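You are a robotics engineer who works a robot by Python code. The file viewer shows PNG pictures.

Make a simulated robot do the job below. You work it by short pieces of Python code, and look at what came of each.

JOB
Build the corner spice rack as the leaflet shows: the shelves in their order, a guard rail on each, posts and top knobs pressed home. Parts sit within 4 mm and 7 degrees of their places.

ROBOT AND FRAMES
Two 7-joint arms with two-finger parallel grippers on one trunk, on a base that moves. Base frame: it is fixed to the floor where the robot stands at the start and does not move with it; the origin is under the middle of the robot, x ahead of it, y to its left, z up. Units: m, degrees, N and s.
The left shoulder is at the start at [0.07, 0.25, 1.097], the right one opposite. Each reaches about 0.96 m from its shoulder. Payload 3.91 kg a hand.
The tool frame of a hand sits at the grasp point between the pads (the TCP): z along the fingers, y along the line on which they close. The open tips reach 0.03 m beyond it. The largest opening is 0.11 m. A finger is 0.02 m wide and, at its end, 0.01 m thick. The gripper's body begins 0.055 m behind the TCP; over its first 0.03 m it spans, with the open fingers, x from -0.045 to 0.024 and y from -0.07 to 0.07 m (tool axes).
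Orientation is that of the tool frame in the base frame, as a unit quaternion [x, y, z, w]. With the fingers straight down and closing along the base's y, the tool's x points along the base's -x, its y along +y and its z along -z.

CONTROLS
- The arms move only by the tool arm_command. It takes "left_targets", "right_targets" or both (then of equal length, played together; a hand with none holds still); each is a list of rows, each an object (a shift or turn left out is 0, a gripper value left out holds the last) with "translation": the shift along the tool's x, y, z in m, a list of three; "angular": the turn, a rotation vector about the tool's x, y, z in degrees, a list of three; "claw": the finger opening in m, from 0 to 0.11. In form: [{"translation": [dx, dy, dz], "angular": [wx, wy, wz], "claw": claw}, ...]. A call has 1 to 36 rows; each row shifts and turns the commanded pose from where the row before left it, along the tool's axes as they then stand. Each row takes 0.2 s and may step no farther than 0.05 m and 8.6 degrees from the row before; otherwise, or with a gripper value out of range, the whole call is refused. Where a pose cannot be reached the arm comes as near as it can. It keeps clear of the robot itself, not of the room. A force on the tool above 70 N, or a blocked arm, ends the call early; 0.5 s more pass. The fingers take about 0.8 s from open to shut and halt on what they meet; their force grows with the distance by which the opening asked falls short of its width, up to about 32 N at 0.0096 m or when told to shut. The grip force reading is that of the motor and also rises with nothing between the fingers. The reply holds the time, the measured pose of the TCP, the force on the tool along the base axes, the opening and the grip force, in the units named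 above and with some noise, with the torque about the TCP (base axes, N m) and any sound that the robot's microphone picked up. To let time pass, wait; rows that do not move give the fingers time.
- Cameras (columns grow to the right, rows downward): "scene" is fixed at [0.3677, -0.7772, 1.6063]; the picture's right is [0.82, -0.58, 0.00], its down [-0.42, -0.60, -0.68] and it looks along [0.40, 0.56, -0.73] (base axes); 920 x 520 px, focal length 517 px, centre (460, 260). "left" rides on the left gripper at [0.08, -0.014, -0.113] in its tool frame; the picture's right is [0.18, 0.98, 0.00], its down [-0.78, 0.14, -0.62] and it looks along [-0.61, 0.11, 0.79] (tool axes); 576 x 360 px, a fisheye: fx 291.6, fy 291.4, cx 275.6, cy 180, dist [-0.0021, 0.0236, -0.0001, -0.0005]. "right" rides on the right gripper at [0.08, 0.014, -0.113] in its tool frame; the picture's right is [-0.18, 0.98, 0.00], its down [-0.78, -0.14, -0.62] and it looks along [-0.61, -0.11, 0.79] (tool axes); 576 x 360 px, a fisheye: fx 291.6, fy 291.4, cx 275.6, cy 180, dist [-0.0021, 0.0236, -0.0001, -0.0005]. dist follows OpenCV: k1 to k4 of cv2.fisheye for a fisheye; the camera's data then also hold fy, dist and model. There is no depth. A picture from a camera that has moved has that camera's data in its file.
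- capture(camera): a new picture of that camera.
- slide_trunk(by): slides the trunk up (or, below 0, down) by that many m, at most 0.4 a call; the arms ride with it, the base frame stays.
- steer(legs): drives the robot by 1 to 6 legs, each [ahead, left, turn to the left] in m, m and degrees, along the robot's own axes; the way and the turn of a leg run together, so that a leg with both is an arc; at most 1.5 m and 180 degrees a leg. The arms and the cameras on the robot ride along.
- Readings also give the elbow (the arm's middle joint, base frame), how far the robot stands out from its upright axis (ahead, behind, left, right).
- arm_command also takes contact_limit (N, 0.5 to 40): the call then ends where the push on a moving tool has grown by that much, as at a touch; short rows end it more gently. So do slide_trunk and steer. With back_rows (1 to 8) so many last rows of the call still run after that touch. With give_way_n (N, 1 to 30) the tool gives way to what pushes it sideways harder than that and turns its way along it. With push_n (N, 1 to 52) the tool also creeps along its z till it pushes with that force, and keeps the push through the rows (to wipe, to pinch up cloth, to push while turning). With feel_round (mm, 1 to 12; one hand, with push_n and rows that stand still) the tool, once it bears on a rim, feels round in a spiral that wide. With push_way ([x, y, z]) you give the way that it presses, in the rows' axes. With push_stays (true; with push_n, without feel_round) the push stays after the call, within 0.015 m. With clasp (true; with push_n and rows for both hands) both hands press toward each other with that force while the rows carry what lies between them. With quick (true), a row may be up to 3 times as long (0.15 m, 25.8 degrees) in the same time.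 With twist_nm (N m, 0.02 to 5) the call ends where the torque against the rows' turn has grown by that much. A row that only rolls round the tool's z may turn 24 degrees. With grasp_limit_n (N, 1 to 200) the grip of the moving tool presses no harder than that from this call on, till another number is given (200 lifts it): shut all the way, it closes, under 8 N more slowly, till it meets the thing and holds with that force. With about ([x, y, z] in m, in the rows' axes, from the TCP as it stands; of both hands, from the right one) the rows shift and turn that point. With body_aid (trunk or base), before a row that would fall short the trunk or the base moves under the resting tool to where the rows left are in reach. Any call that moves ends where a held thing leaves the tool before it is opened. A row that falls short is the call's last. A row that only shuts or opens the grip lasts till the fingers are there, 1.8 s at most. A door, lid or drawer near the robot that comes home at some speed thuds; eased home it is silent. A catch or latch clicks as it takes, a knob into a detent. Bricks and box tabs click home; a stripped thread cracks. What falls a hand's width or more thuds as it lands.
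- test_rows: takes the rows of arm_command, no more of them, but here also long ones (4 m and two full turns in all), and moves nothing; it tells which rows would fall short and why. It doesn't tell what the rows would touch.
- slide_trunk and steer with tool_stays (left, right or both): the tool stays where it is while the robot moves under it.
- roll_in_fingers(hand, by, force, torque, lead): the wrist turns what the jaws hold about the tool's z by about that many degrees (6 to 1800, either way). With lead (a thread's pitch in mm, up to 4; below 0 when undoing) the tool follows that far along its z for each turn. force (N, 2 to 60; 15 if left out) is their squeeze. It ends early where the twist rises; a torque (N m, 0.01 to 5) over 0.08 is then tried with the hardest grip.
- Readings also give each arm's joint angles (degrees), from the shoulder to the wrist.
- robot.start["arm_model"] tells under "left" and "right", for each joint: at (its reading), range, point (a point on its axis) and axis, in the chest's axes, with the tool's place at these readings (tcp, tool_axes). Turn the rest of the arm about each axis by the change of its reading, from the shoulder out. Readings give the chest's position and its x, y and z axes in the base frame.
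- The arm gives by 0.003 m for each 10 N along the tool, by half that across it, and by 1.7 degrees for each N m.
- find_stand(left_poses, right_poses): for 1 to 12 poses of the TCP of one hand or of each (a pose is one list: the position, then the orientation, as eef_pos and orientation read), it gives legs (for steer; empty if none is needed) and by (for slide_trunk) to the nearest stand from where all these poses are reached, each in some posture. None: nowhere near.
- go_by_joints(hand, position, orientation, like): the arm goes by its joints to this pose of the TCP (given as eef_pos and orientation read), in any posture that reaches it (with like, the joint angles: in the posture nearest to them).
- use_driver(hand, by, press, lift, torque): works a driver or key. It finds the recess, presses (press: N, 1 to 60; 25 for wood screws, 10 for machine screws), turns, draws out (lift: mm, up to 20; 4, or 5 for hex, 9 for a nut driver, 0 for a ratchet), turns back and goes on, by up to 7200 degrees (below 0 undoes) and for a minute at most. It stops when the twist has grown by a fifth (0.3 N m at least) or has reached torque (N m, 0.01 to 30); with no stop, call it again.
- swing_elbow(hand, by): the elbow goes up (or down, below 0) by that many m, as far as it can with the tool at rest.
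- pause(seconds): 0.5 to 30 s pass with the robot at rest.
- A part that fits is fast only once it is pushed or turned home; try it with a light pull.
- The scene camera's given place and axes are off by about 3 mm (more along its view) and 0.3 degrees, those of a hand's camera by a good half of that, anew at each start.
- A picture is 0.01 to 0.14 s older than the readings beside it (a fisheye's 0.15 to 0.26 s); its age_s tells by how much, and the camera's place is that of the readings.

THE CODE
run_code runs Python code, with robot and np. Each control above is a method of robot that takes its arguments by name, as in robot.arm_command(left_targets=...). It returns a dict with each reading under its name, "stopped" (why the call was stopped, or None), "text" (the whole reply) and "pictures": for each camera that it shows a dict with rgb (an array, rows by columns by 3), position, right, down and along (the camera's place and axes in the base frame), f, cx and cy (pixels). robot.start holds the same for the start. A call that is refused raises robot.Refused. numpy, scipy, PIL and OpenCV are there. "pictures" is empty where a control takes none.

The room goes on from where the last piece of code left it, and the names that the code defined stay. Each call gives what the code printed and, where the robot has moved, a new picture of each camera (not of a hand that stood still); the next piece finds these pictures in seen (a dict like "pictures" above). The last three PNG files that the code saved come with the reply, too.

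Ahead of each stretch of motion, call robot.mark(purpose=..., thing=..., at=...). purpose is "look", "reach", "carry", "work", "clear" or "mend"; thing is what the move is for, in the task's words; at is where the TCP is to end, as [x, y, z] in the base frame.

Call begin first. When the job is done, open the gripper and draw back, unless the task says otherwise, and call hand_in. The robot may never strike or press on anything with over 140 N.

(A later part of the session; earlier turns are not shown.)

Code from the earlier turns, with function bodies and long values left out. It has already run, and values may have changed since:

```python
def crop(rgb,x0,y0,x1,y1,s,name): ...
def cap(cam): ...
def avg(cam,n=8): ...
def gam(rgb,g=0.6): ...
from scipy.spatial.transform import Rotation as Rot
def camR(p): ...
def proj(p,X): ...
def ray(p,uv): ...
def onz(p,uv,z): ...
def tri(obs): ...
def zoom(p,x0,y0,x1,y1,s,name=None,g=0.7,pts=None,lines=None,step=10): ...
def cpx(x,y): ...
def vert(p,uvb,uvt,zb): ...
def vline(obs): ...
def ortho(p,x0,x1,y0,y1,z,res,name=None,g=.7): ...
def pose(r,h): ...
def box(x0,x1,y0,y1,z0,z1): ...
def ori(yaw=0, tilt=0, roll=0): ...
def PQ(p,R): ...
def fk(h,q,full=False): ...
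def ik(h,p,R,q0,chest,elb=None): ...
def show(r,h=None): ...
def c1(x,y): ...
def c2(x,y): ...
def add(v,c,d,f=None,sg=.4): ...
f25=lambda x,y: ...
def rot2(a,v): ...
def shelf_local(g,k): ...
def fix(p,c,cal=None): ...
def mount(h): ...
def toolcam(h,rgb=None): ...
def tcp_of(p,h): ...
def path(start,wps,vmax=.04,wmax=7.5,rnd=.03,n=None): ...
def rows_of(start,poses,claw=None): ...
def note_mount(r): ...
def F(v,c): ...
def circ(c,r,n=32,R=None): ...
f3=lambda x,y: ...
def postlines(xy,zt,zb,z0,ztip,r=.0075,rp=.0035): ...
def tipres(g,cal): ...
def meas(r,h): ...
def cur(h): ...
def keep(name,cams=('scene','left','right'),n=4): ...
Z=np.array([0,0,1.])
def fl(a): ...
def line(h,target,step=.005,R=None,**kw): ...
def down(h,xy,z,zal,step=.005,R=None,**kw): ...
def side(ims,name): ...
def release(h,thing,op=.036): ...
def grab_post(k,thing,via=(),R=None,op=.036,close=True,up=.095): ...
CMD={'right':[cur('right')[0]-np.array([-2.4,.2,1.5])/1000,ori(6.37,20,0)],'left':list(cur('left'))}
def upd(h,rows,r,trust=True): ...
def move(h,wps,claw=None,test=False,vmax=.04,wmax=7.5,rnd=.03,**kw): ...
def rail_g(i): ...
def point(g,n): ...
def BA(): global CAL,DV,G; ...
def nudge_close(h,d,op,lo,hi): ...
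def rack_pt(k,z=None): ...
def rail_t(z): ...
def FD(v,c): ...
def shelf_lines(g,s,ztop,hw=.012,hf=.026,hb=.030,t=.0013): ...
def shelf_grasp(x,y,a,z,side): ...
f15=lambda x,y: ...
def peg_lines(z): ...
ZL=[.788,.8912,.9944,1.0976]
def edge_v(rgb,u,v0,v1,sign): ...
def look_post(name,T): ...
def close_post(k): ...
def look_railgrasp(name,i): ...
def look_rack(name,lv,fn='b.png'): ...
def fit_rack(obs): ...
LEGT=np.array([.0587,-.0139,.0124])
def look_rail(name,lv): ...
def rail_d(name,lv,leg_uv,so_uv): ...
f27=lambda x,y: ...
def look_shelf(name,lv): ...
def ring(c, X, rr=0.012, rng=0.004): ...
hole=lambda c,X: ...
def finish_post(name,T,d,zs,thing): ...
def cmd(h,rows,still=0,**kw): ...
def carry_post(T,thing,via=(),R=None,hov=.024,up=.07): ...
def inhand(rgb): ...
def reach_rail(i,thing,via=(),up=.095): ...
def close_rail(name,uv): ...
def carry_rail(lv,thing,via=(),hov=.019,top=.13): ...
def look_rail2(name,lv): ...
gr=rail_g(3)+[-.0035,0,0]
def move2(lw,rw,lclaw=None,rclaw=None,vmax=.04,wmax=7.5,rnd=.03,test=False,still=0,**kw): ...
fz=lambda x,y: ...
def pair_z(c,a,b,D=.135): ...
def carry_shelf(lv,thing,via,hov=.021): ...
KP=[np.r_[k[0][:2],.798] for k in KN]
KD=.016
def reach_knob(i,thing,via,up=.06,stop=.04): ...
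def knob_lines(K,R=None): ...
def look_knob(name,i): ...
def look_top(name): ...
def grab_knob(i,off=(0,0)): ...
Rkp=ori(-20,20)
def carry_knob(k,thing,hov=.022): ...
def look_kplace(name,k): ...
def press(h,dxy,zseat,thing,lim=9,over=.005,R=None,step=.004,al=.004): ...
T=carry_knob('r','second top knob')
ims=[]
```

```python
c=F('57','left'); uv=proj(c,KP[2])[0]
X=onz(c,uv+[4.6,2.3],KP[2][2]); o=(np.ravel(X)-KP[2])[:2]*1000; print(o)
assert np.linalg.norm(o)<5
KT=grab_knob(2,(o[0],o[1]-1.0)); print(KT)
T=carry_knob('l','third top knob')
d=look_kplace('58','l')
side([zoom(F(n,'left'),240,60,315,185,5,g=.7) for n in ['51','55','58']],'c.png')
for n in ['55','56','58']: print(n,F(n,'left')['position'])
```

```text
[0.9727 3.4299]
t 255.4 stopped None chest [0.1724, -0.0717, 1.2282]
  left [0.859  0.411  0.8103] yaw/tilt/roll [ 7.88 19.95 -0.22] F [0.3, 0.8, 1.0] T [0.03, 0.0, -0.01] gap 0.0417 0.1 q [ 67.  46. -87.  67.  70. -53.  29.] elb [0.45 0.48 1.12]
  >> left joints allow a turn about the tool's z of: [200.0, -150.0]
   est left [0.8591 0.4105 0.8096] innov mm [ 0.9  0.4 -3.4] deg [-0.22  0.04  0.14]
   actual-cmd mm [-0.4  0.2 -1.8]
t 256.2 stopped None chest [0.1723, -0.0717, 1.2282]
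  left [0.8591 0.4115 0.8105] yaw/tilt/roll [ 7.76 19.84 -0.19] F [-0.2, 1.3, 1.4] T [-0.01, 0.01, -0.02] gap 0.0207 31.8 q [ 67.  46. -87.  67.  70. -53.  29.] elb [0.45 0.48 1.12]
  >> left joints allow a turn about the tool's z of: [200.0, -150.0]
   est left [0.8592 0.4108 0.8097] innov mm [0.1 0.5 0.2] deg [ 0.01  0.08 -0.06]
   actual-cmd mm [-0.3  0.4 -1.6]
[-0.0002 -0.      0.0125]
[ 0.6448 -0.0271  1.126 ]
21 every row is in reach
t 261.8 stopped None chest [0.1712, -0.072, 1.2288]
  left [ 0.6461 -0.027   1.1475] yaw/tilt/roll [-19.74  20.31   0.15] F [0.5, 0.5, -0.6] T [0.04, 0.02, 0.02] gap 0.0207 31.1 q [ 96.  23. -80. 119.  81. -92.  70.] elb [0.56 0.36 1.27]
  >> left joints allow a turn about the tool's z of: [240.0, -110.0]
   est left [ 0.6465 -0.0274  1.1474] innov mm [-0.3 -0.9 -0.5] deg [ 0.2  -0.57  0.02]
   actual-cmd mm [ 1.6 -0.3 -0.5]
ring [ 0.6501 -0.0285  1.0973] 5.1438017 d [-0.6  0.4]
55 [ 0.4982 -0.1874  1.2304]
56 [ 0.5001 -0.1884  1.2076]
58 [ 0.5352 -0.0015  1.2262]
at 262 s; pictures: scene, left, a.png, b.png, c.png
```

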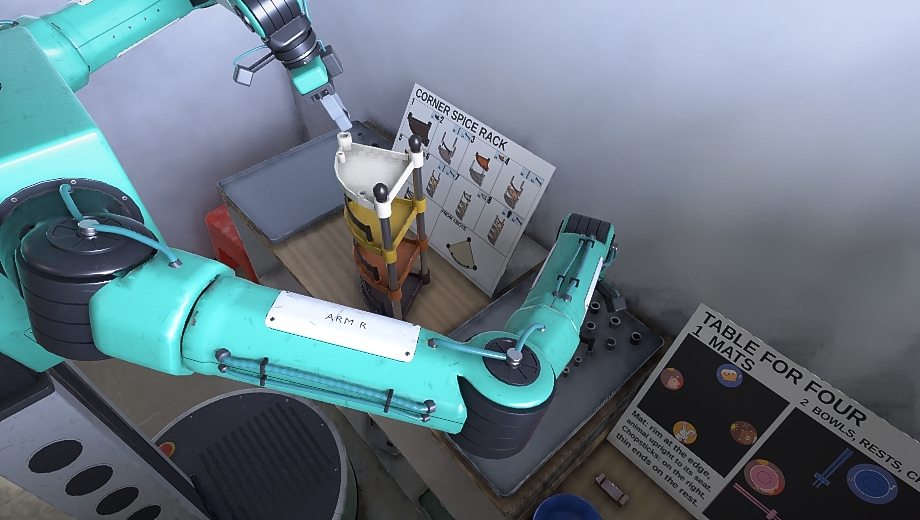

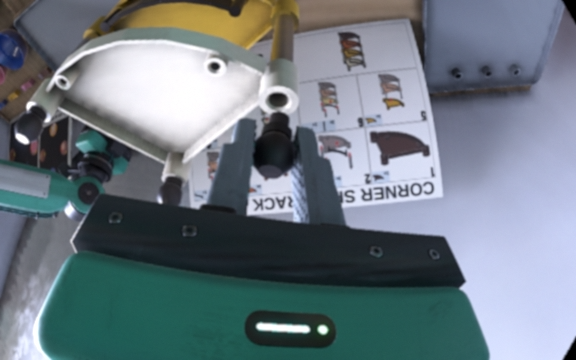

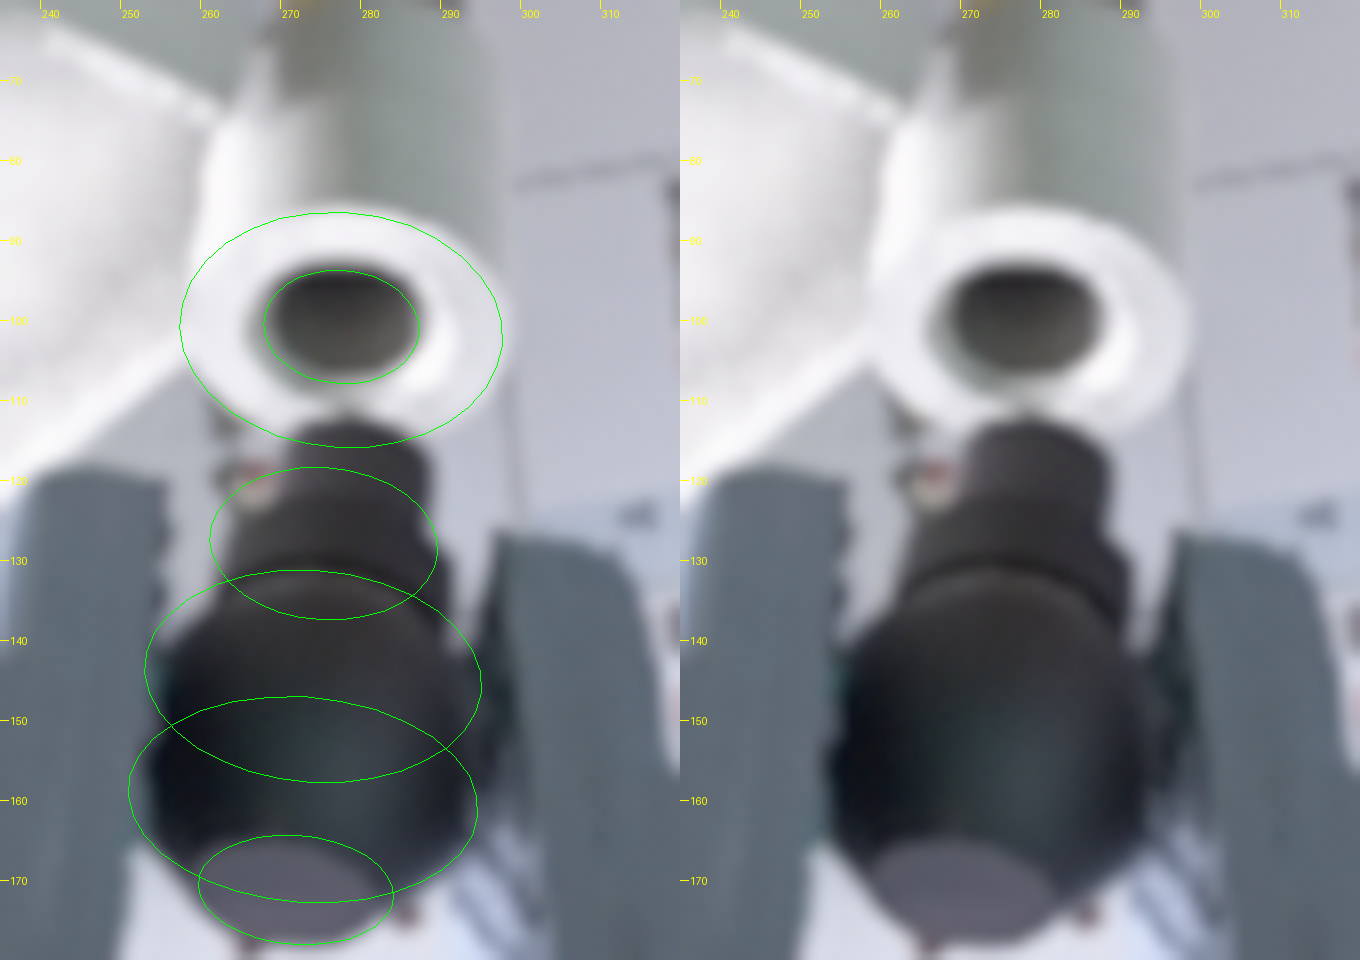

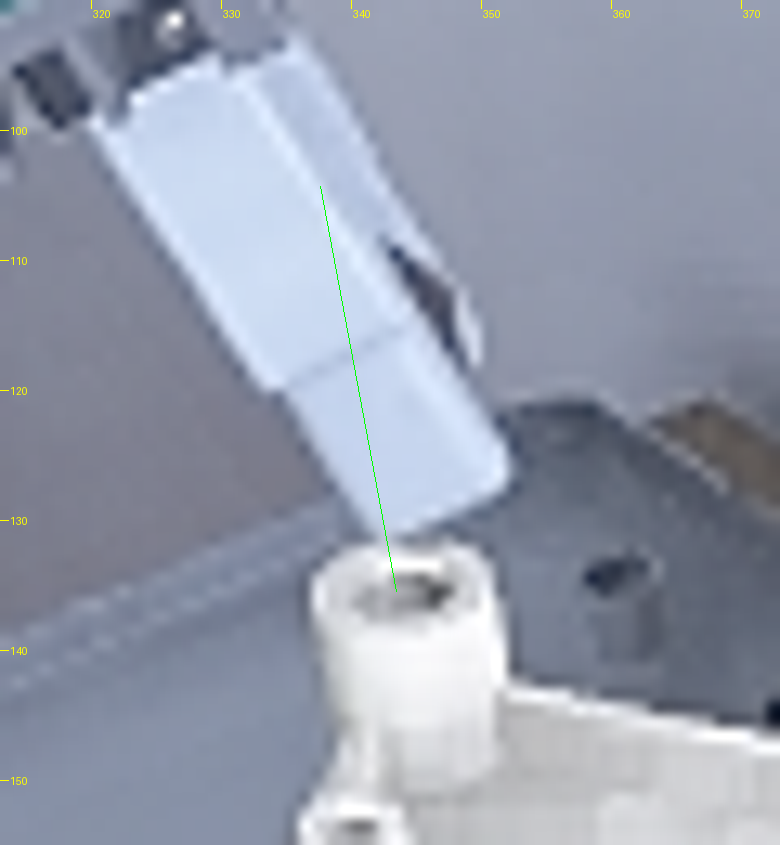

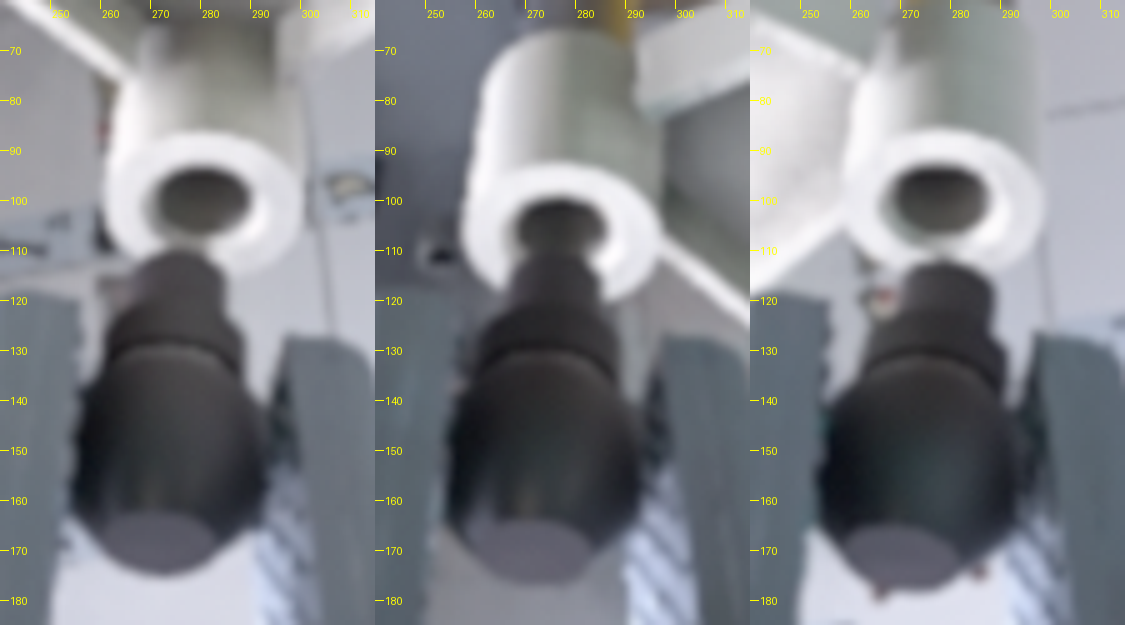

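```python
p,R=cur('left'); K=p+R.apply(KT)
hd=np.array([np.cos(np.radians(-20)),np.sin(np.radians(-20)),0])
R2=Rot.from_rotvec(hd*np.radians(-3.3))*R
p2=K+np.array([-.0025,.0007,-.004])-R2.apply(KT); print(p,p2)
robot.mark(purpose='carry',thing='third top knob',at=fl([*p2[:2],T[2]]))
r=line('left',p2,step=.0025,R=R2,still=3)
d=look_kplace('59','l')
side([zoom(F(n,'left'),240,60,315,185,5,g=.7) for n in ['52','55','58','59']],'c.png')
for n in ['52','59']: print(n,F(n,'left')['position'])
```

```text
[ 0.6465 -0.0274  1.1474] [ 0.6443 -0.0261  1.1434]
t 262.9 stopped None chest [0.1713, -0.072, 1.2288]
  left [ 0.6432 -0.0259  1.1439] yaw/tilt/roll [-19.72  19.83  -3.13] F [-0.4, 0.4, -0.1] T [0.0, -0.03, 0.0] gap 0.0207 31.8 q [ 94.  25. -78. 120.  82. -90.  70.] elb [0.56 0.37 1.26]
  >> left joints allow a turn about the tool's z of: [240.0, -110.0]
   est left [ 0.6435 -0.0261  1.1435] innov mm [-1.6 -0.   0.2] deg [ 0.13  0.32 -0.  ]
   actual-cmd mm [ 0.8 -0.3 -0.4]
ring [ 0.6503 -0.0294  1.0973] 4.368577 d [ 2.8 -1.2]
52 [ 0.6108 -0.1089  1.2258]
59 [0.534  0.004  1.2232]
at 263 s; pictures: scene, left, a.png, b.png, c.png
```

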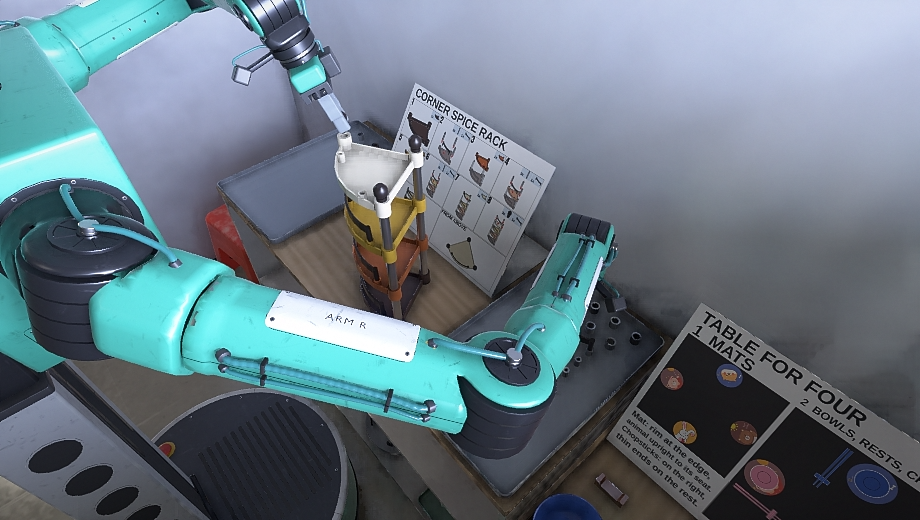

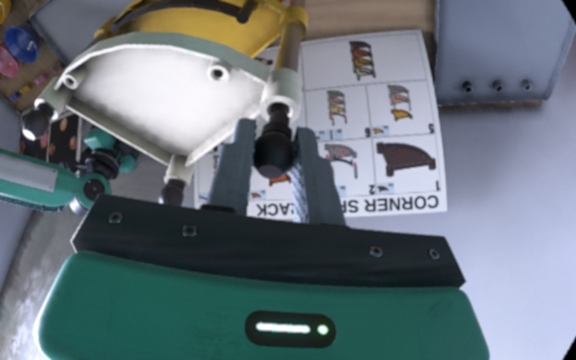

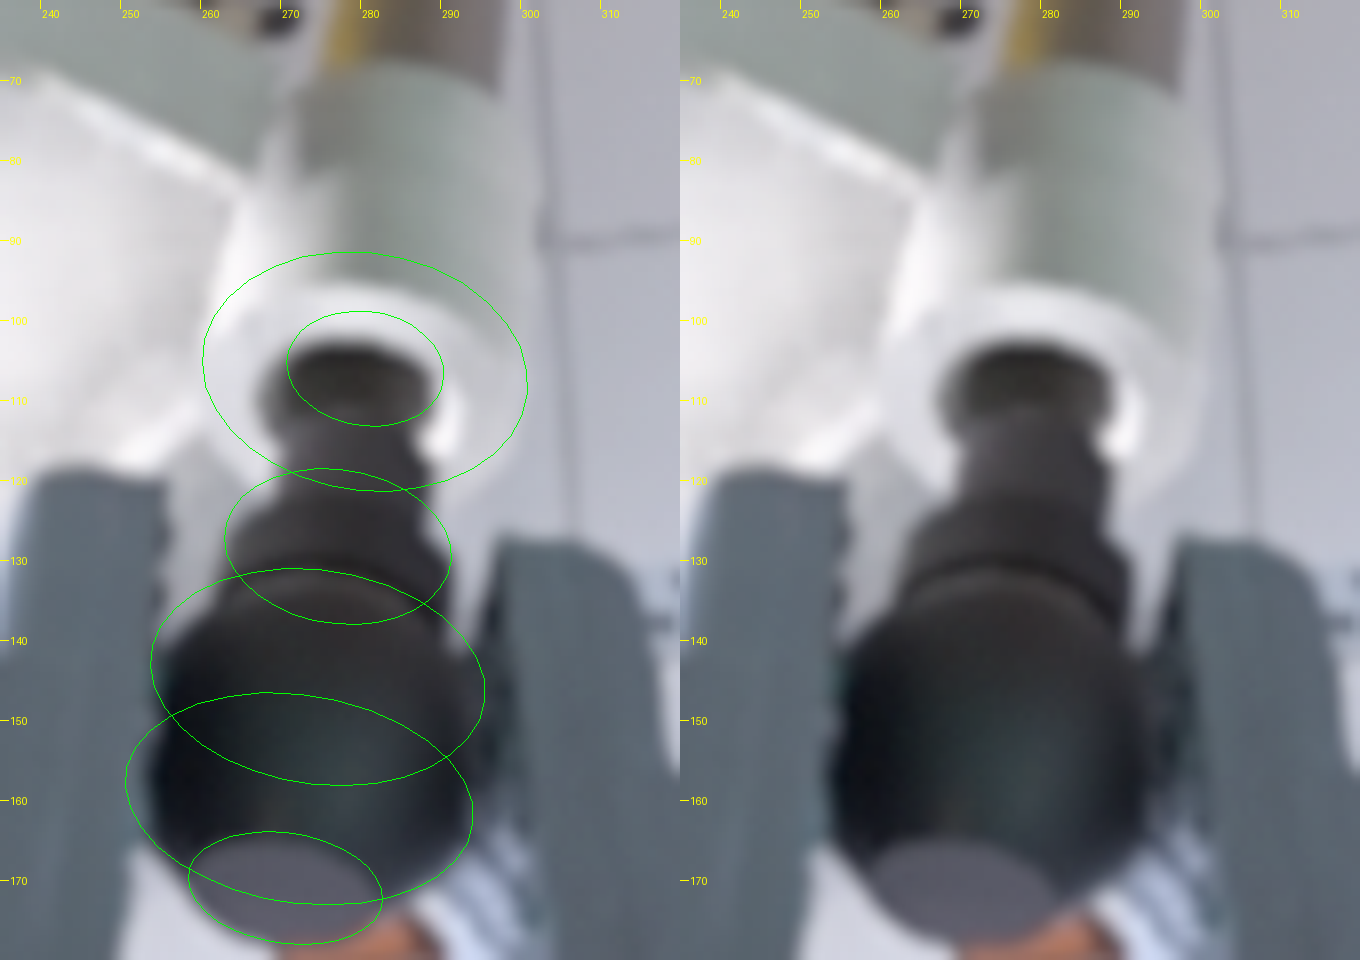

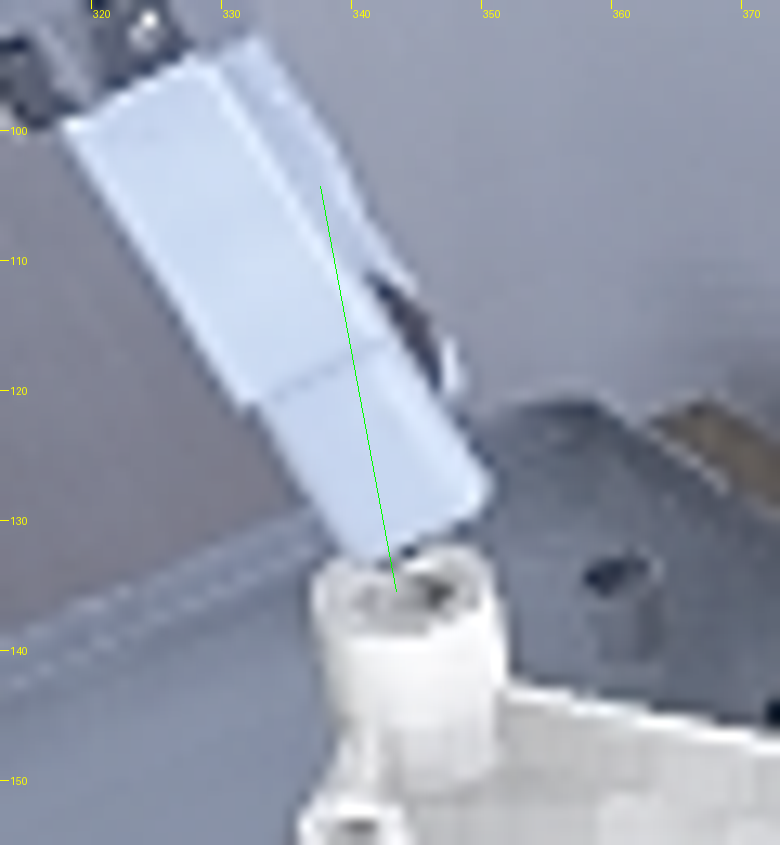

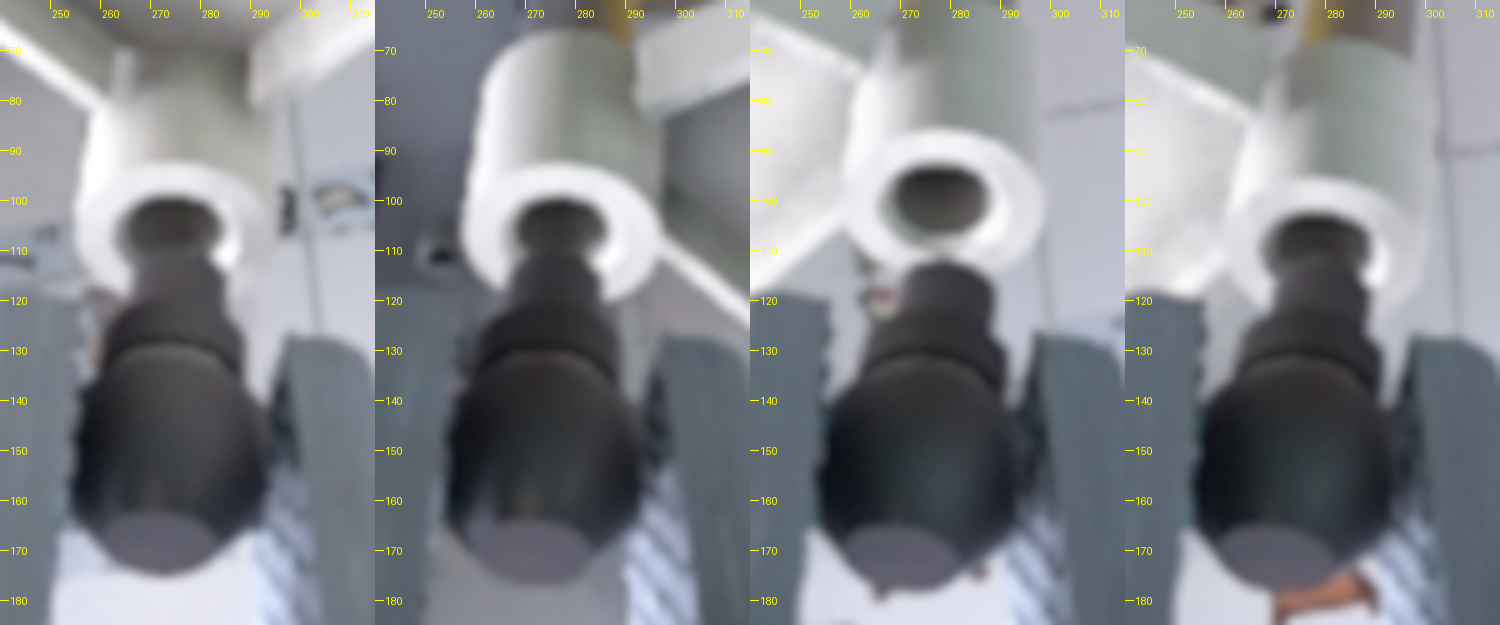

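```python
r=press('left',(0.1,-.4),T[2],'third top knob',over=.006)
keep('60'); zoom(F('60','left'),235,60,320,180,6,'a.png',g=.7)
```

```text
t 264.7 stopped stopped in row 6 (left hand): the force on the tool changed by as much as was asked; the commanded pose now lies on the row's line, as far along as the tool got chest [0.1711, -0.0719, 1.2287]
  left [ 0.644  -0.0257  1.1289] yaw/tilt/roll [-19.63  20.3   -3.07] F [0.3, 0.3, 0.3] T [0.03, -0.04, -0.01] gap 0.0207 31.9 q [ 93.  25. -79. 120.  80. -89.  70.] elb [0.56 0.37 1.25]
  >> left joints allow a turn about the tool's z of: [240.0, -110.0] | stopped in row 6 (left hand): the force on the tool changed by as much as was asked; the commanded pose now lies on the row's line, as far along as the tool got
   est left [ 0.6443 -0.0263  1.1297] innov mm [0.7 0.3 9.7] deg [ 0.05 -0.23  0.1 ]
   actual-cmd mm [ 1.4 -0.  -0. ]
no snap
at 265 s; pictures: scene, left, a.png
```

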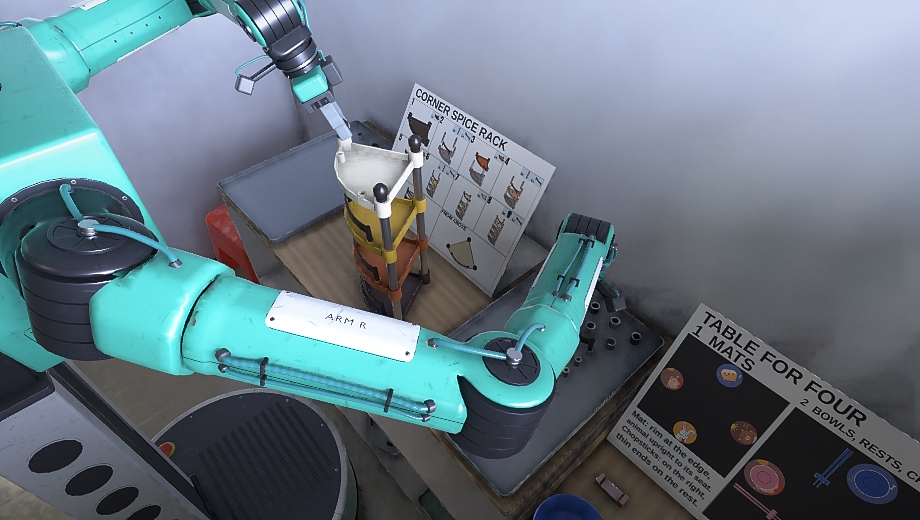

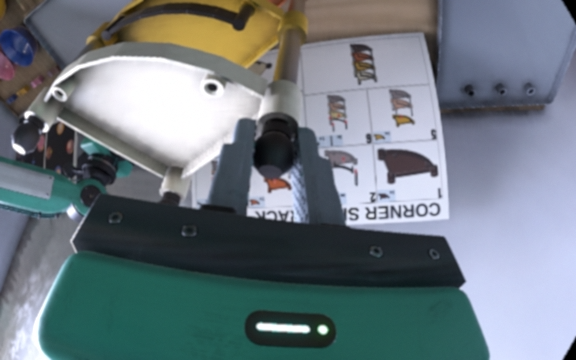

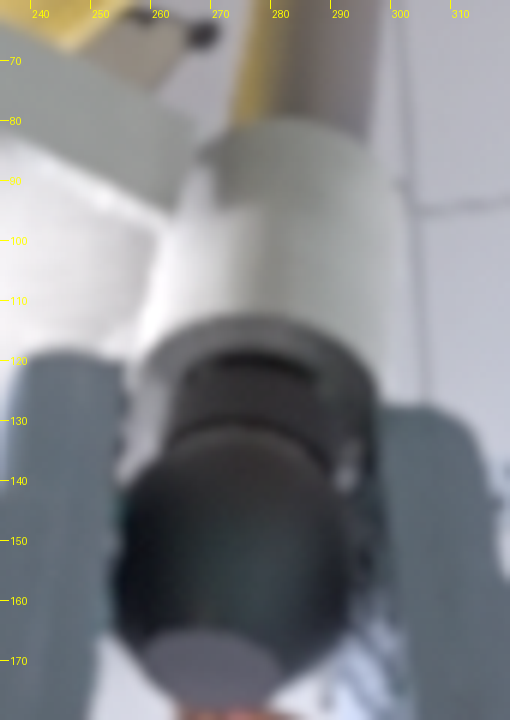

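```python
print(KD)
for cam in ['left','scene']:
    seen[cam]=robot.capture(camera=cam)['pictures'][cam]
keep('61')
ims=[]
for n in ['53','56','61']:
    c=F(n,'left'); ims.append(zoom(c,232,95,322,160,8,g=.55))
from PIL import Image
W=Image.new('RGB',(1440,1040))
for i,im in enumerate(ims): W.paste(im,((i%2)*720,(i//2)*520))
p,R=cur('left'); c=F('61','left'); K=p+R.apply(KT)
Ls=[]
for s in (-1,1):
    Ls.append(p+R.apply([[.01,s*.0105,.03],[.01,s*.0205,.03],[-.01,s*.0205,.03],[-.01,s*.0105,.03],[.01,s*.0105,.03]]))
    print(Ls[-1])
Ls.append(circ([.6503,-.029,ZL[3]],.012))
W.paste(zoom(c,232,95,322,160,8,g=.55,lines=[proj(c,L) for L in Ls]),(720,520)); W.save('a.png')
c=F('61','scene'); side([zoom(c,322,110,362,160,16,lines=[proj(c,L) for L in Ls]),zoom(c,322,110,362,160,16)],'b.png')
```

```text
0.016
[[ 0.6412 -0.038   1.0987]
 [ 0.6378 -0.0474  1.0992]
 [ 0.6556 -0.0534  1.1061]
 [ 0.6589 -0.044   1.1056]
 [ 0.6412 -0.038   1.0987]]
[[ 0.6482 -0.0183  1.0976]
 [ 0.6516 -0.0089  1.0971]
 [ 0.6694 -0.0149  1.104 ]
 [ 0.666  -0.0243  1.1045]
 [ 0.6482 -0.0183  1.0976]]
at 265 s; pictures: a.png, b.png
```

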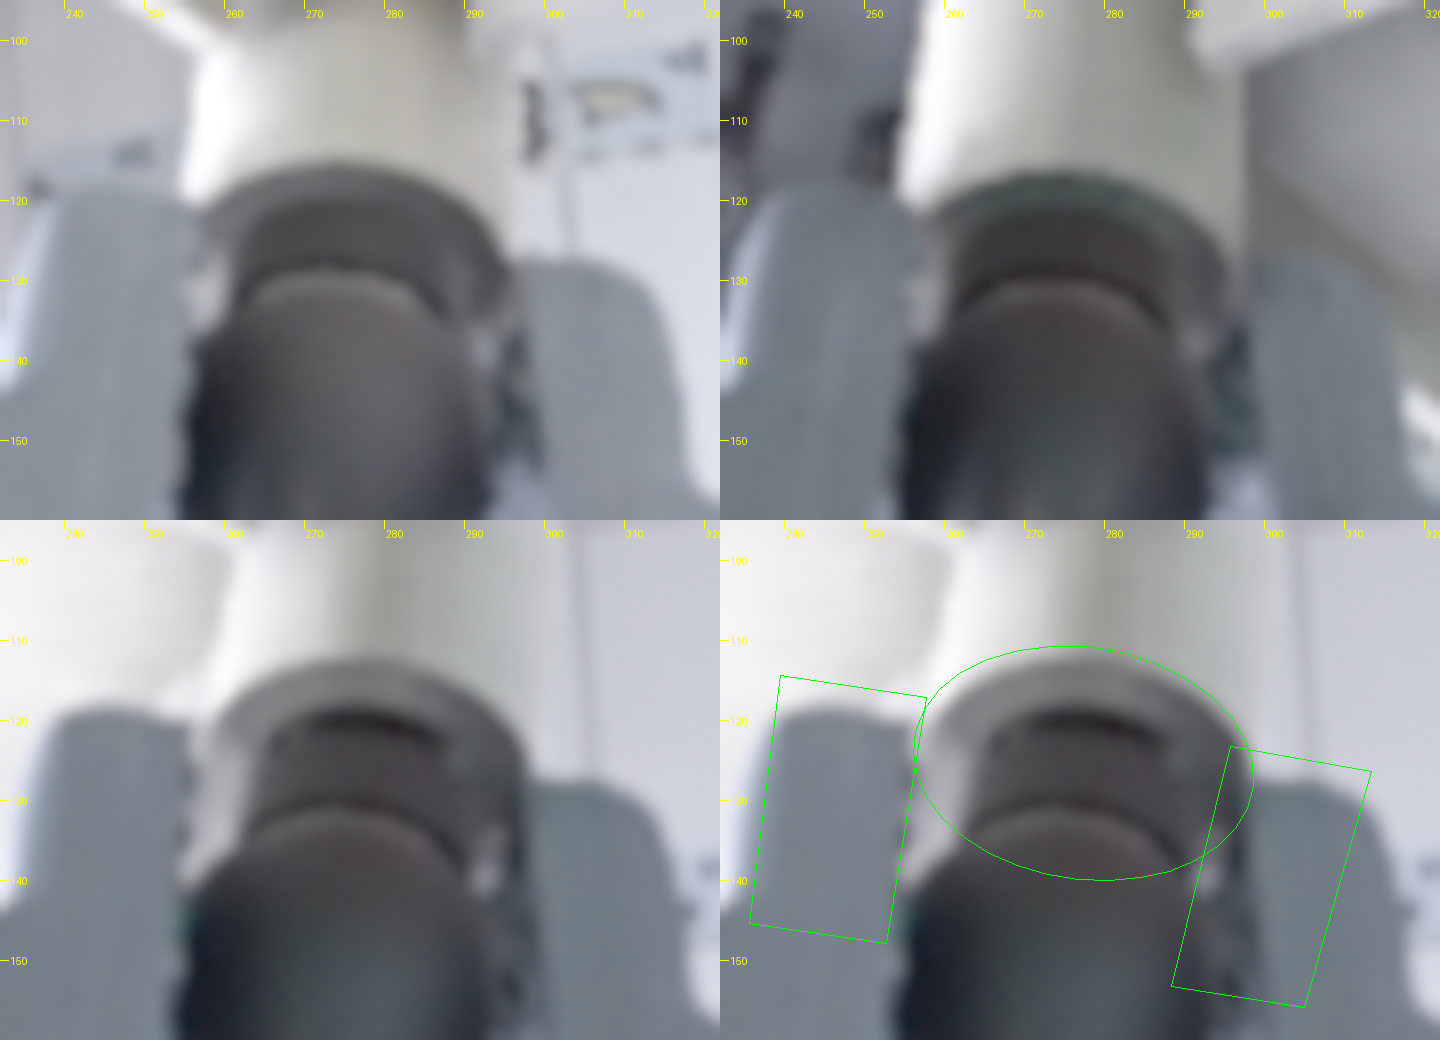

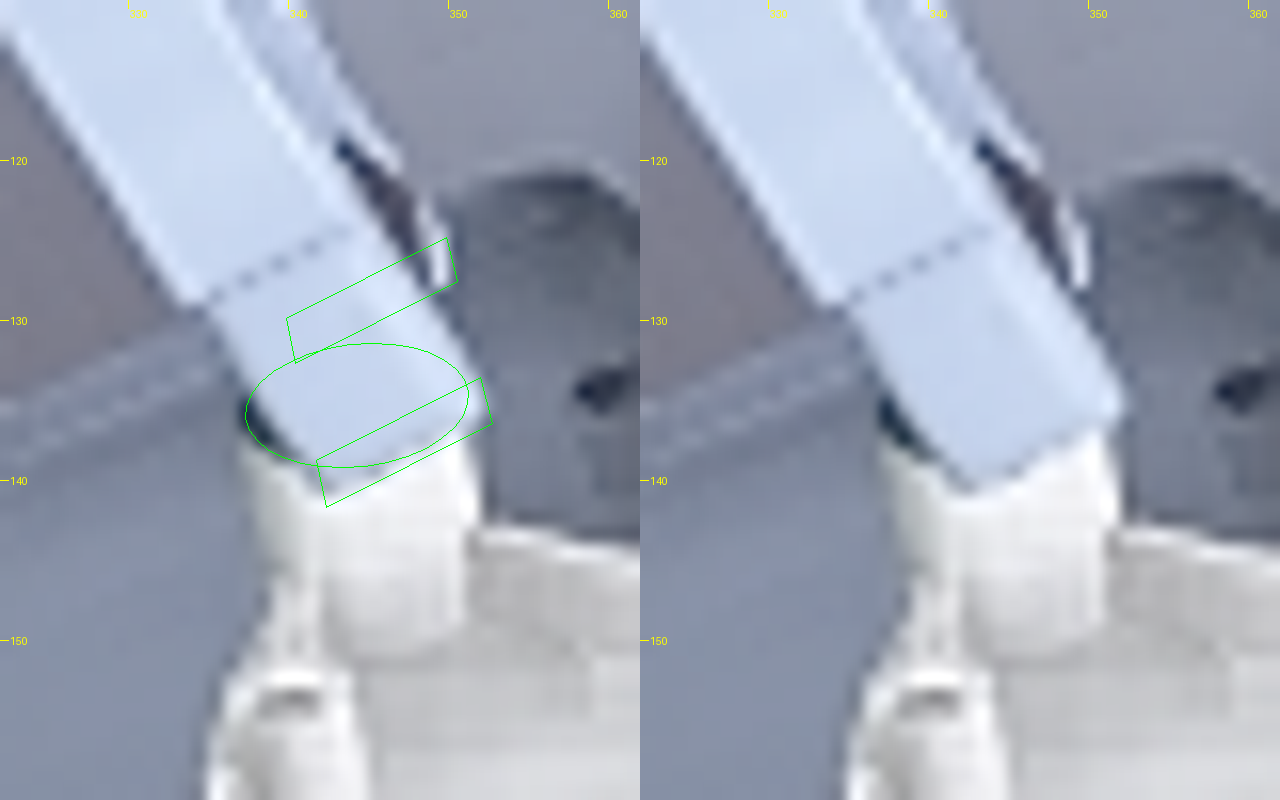

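```python
p,R=cur('left'); K=p+R.apply(KT)
p2=K-Rkp.apply(KT)+Z*.0055+np.array([.34,.94,0])*.0002-hd*.001; print(p,p2)
robot.mark(purpose='mend',thing='third top knob',at=fl(p2))
r=cmd('left',[{'claw':.031}])
r=line('left',p2,step=.003,R=Rkp,still=3)
keep('62')
side([zoom(F(n,'left'),232,75,322,185,5,g=.55) for n in ['53','61','62']],'a.png')
```

```text
[ 0.6443 -0.0263  1.1297] [ 0.6433 -0.0263  1.1352]
t 265.2 stopped None chest [0.1713, -0.072, 1.2288]
  left [ 0.6437 -0.0249  1.1281] yaw/tilt/roll [-19.59  20.15  -2.98] F [-0.3, -0.4, -0.5] T [0.0, -0.01, 0.03] gap 0.0306 0.0 q [ 93.  25. -80. 120.  80. -89.  70.] elb [0.56 0.37 1.25]
  >> left joints allow a turn about the tool's z of: [240.0, -110.0]
   est left [ 0.6441 -0.0261  1.1292] innov mm [-0.4  0.3 -1.1] deg [0.09 0.06 0.02]
   actual-cmd mm [ 1.1  0.1 -0.5]
t 266.5 stopped None chest [0.1712, -0.072, 1.2288]
  left [ 0.6427 -0.025   1.1346] yaw/tilt/roll [-20.04  19.7   -0.27] F [0.4, -0.1, -0.4] T [0.01, 0.0, 0.01] gap 0.0306 0.1 q [ 94.  24. -80. 120.  80. -91.  70.] elb [0.57 0.37 1.26]
  >> left joints allow a turn about the tool's z of: [240.0, -110.0]
   est left [ 0.6429 -0.0263  1.135 ] innov mm [-1.   0.1 -0.6] deg [-0.14  0.41 -0.16]
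   actual-cmd mm [ 0.7  0.1 -0.7]
at 267 s; pictures: scene, left, a.png
```

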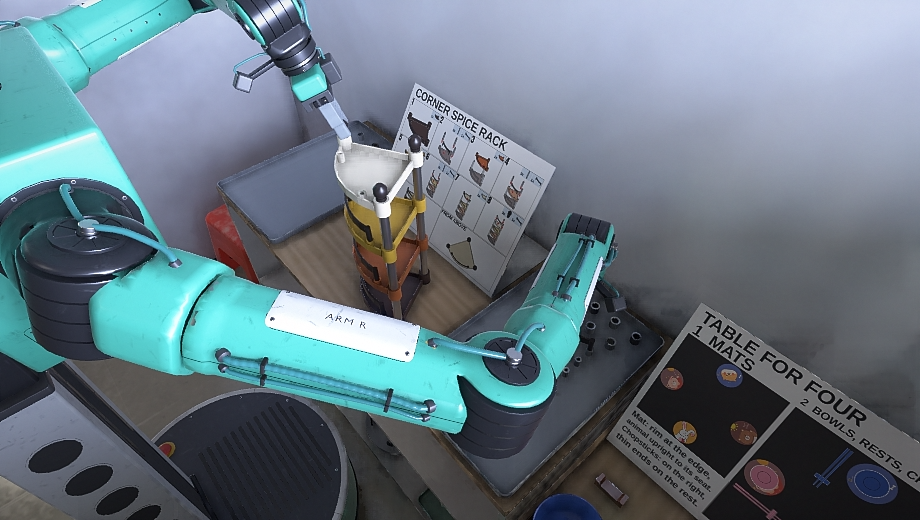

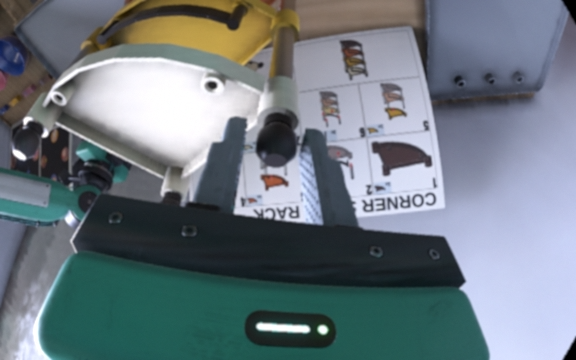

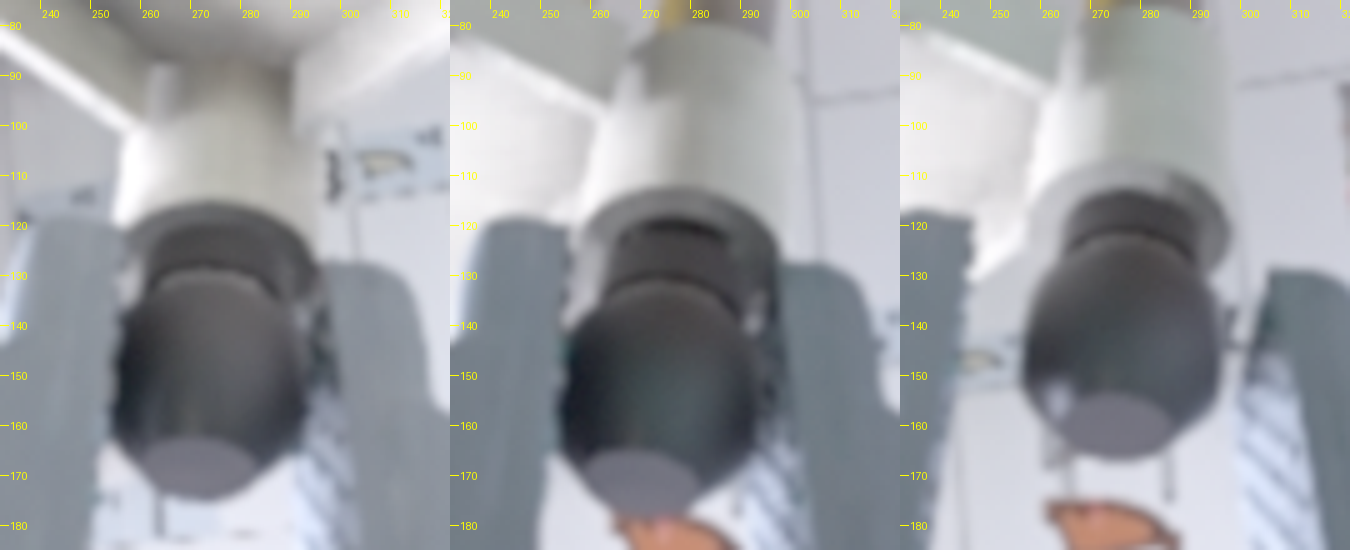

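```python
r=cmd('left',[{'claw':0.0}]); assert .018<r['left_finger_gap']<.024
r=press('left',(0.2,.4),cur('left')[0][2]-.0013,'third top knob',over=.006)
keep('63')
side([zoom(F(n,'left'),232,75,322,185,5,g=.55) for n in ['53','62','63']],'a.png')
```

```text
t 267.1 stopped None chest [0.1713, -0.072, 1.2288]
  left [ 0.6423 -0.0246  1.1349] yaw/tilt/roll [-20.04  19.7   -0.27] F [0.2, -0.2, -0.4] T [0.02, -0.03, -0.02] gap 0.0205 32.2 q [ 94.  24. -80. 120.  81. -91.  70.] elb [0.57 0.37 1.26]
  >> left joints allow a turn about the tool's z of: [240.0, -110.0]
   est left [ 0.6426 -0.0261  1.135 ] innov mm [-1.   0.5 -0.1] deg [-0.06  0.29 -0.1 ]
   actual-cmd mm [ 0.4  0.3 -0.6]
t 268.2 stopped stopped in row 2 (left hand): the force on the tool changed by as much as was asked; the commanded pose now lies on the row's line, as far along as the tool got chest [0.1713, -0.0719, 1.2286]
  left [ 0.6419 -0.026   1.1329] yaw/tilt/roll [-20.19  19.62  -0.49] F [0.0, -0.3, -0.2] T [-0.05, 0.06, 0.03] gap 0.0207 32.1 q [ 94.  24. -80. 120.  80. -91.  70.] elb [0.56 0.36 1.25]
  >> left joints allow a turn about the tool's z of: [240.0, -110.0] | heard: snap | stopped in row 2 (left hand): the force on the tool changed by as much as was asked; the commanded pose now lies on the row's line, as far along as the tool got
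   est left [ 0.6425 -0.0261  1.1334] innov mm [-0.4 -0.4  5.7] deg [-0.22  0.32 -0.12]
   actual-cmd mm [ 0.  -0.1 -0. ]
SNAP
at 268 s; pictures: scene, left, a.png
```

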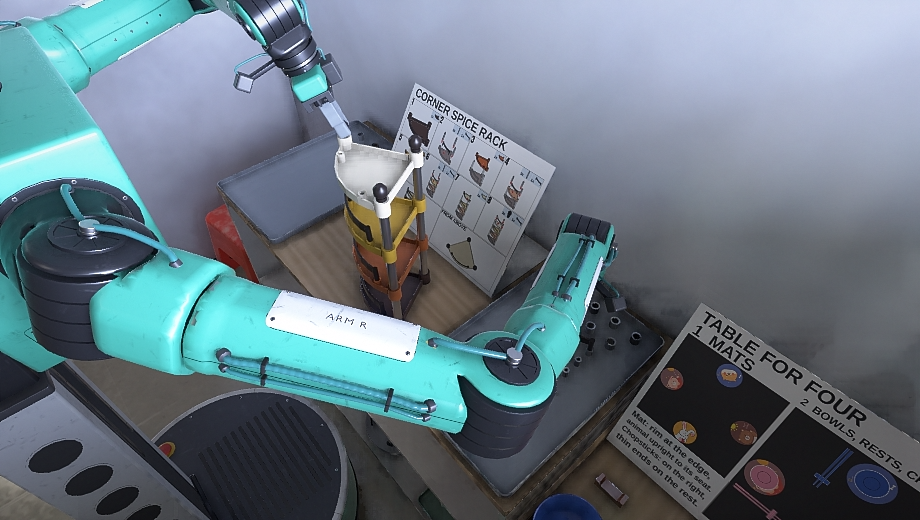

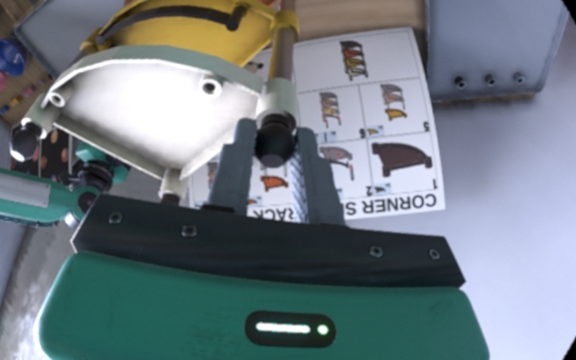

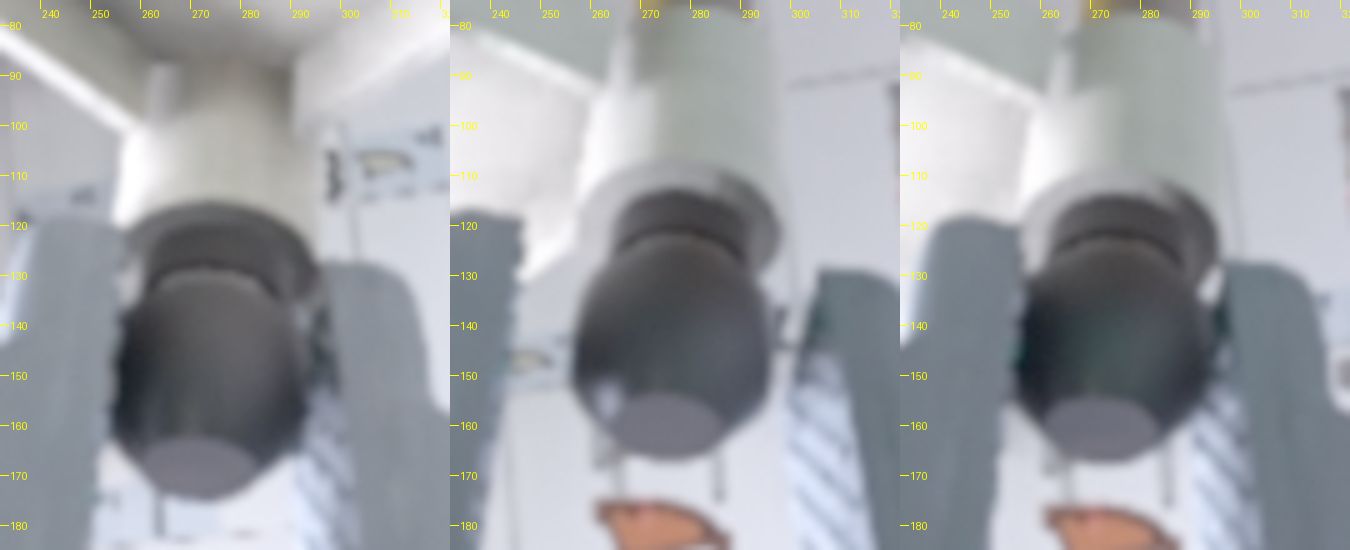

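```python
print(rail_g(3),gr,cur('right')[0],CMD['right'][0],LEGT)
look_top('63')
c=F('63','right'); Image.fromarray(np.uint8(np.clip(c['rgb'],0,255))).resize((1152,720),Image.BICUBIC).save('a.png')
```

```text
[ 0.8635 -0.4193  0.825 ] [ 0.86   -0.4193  0.825 ] [ 0.8603 -0.4196  0.8492] [ 0.86   -0.4194  0.8499] [ 0.0587 -0.0139  0.0124]
at 268 s; pictures: b.png, a.png
```

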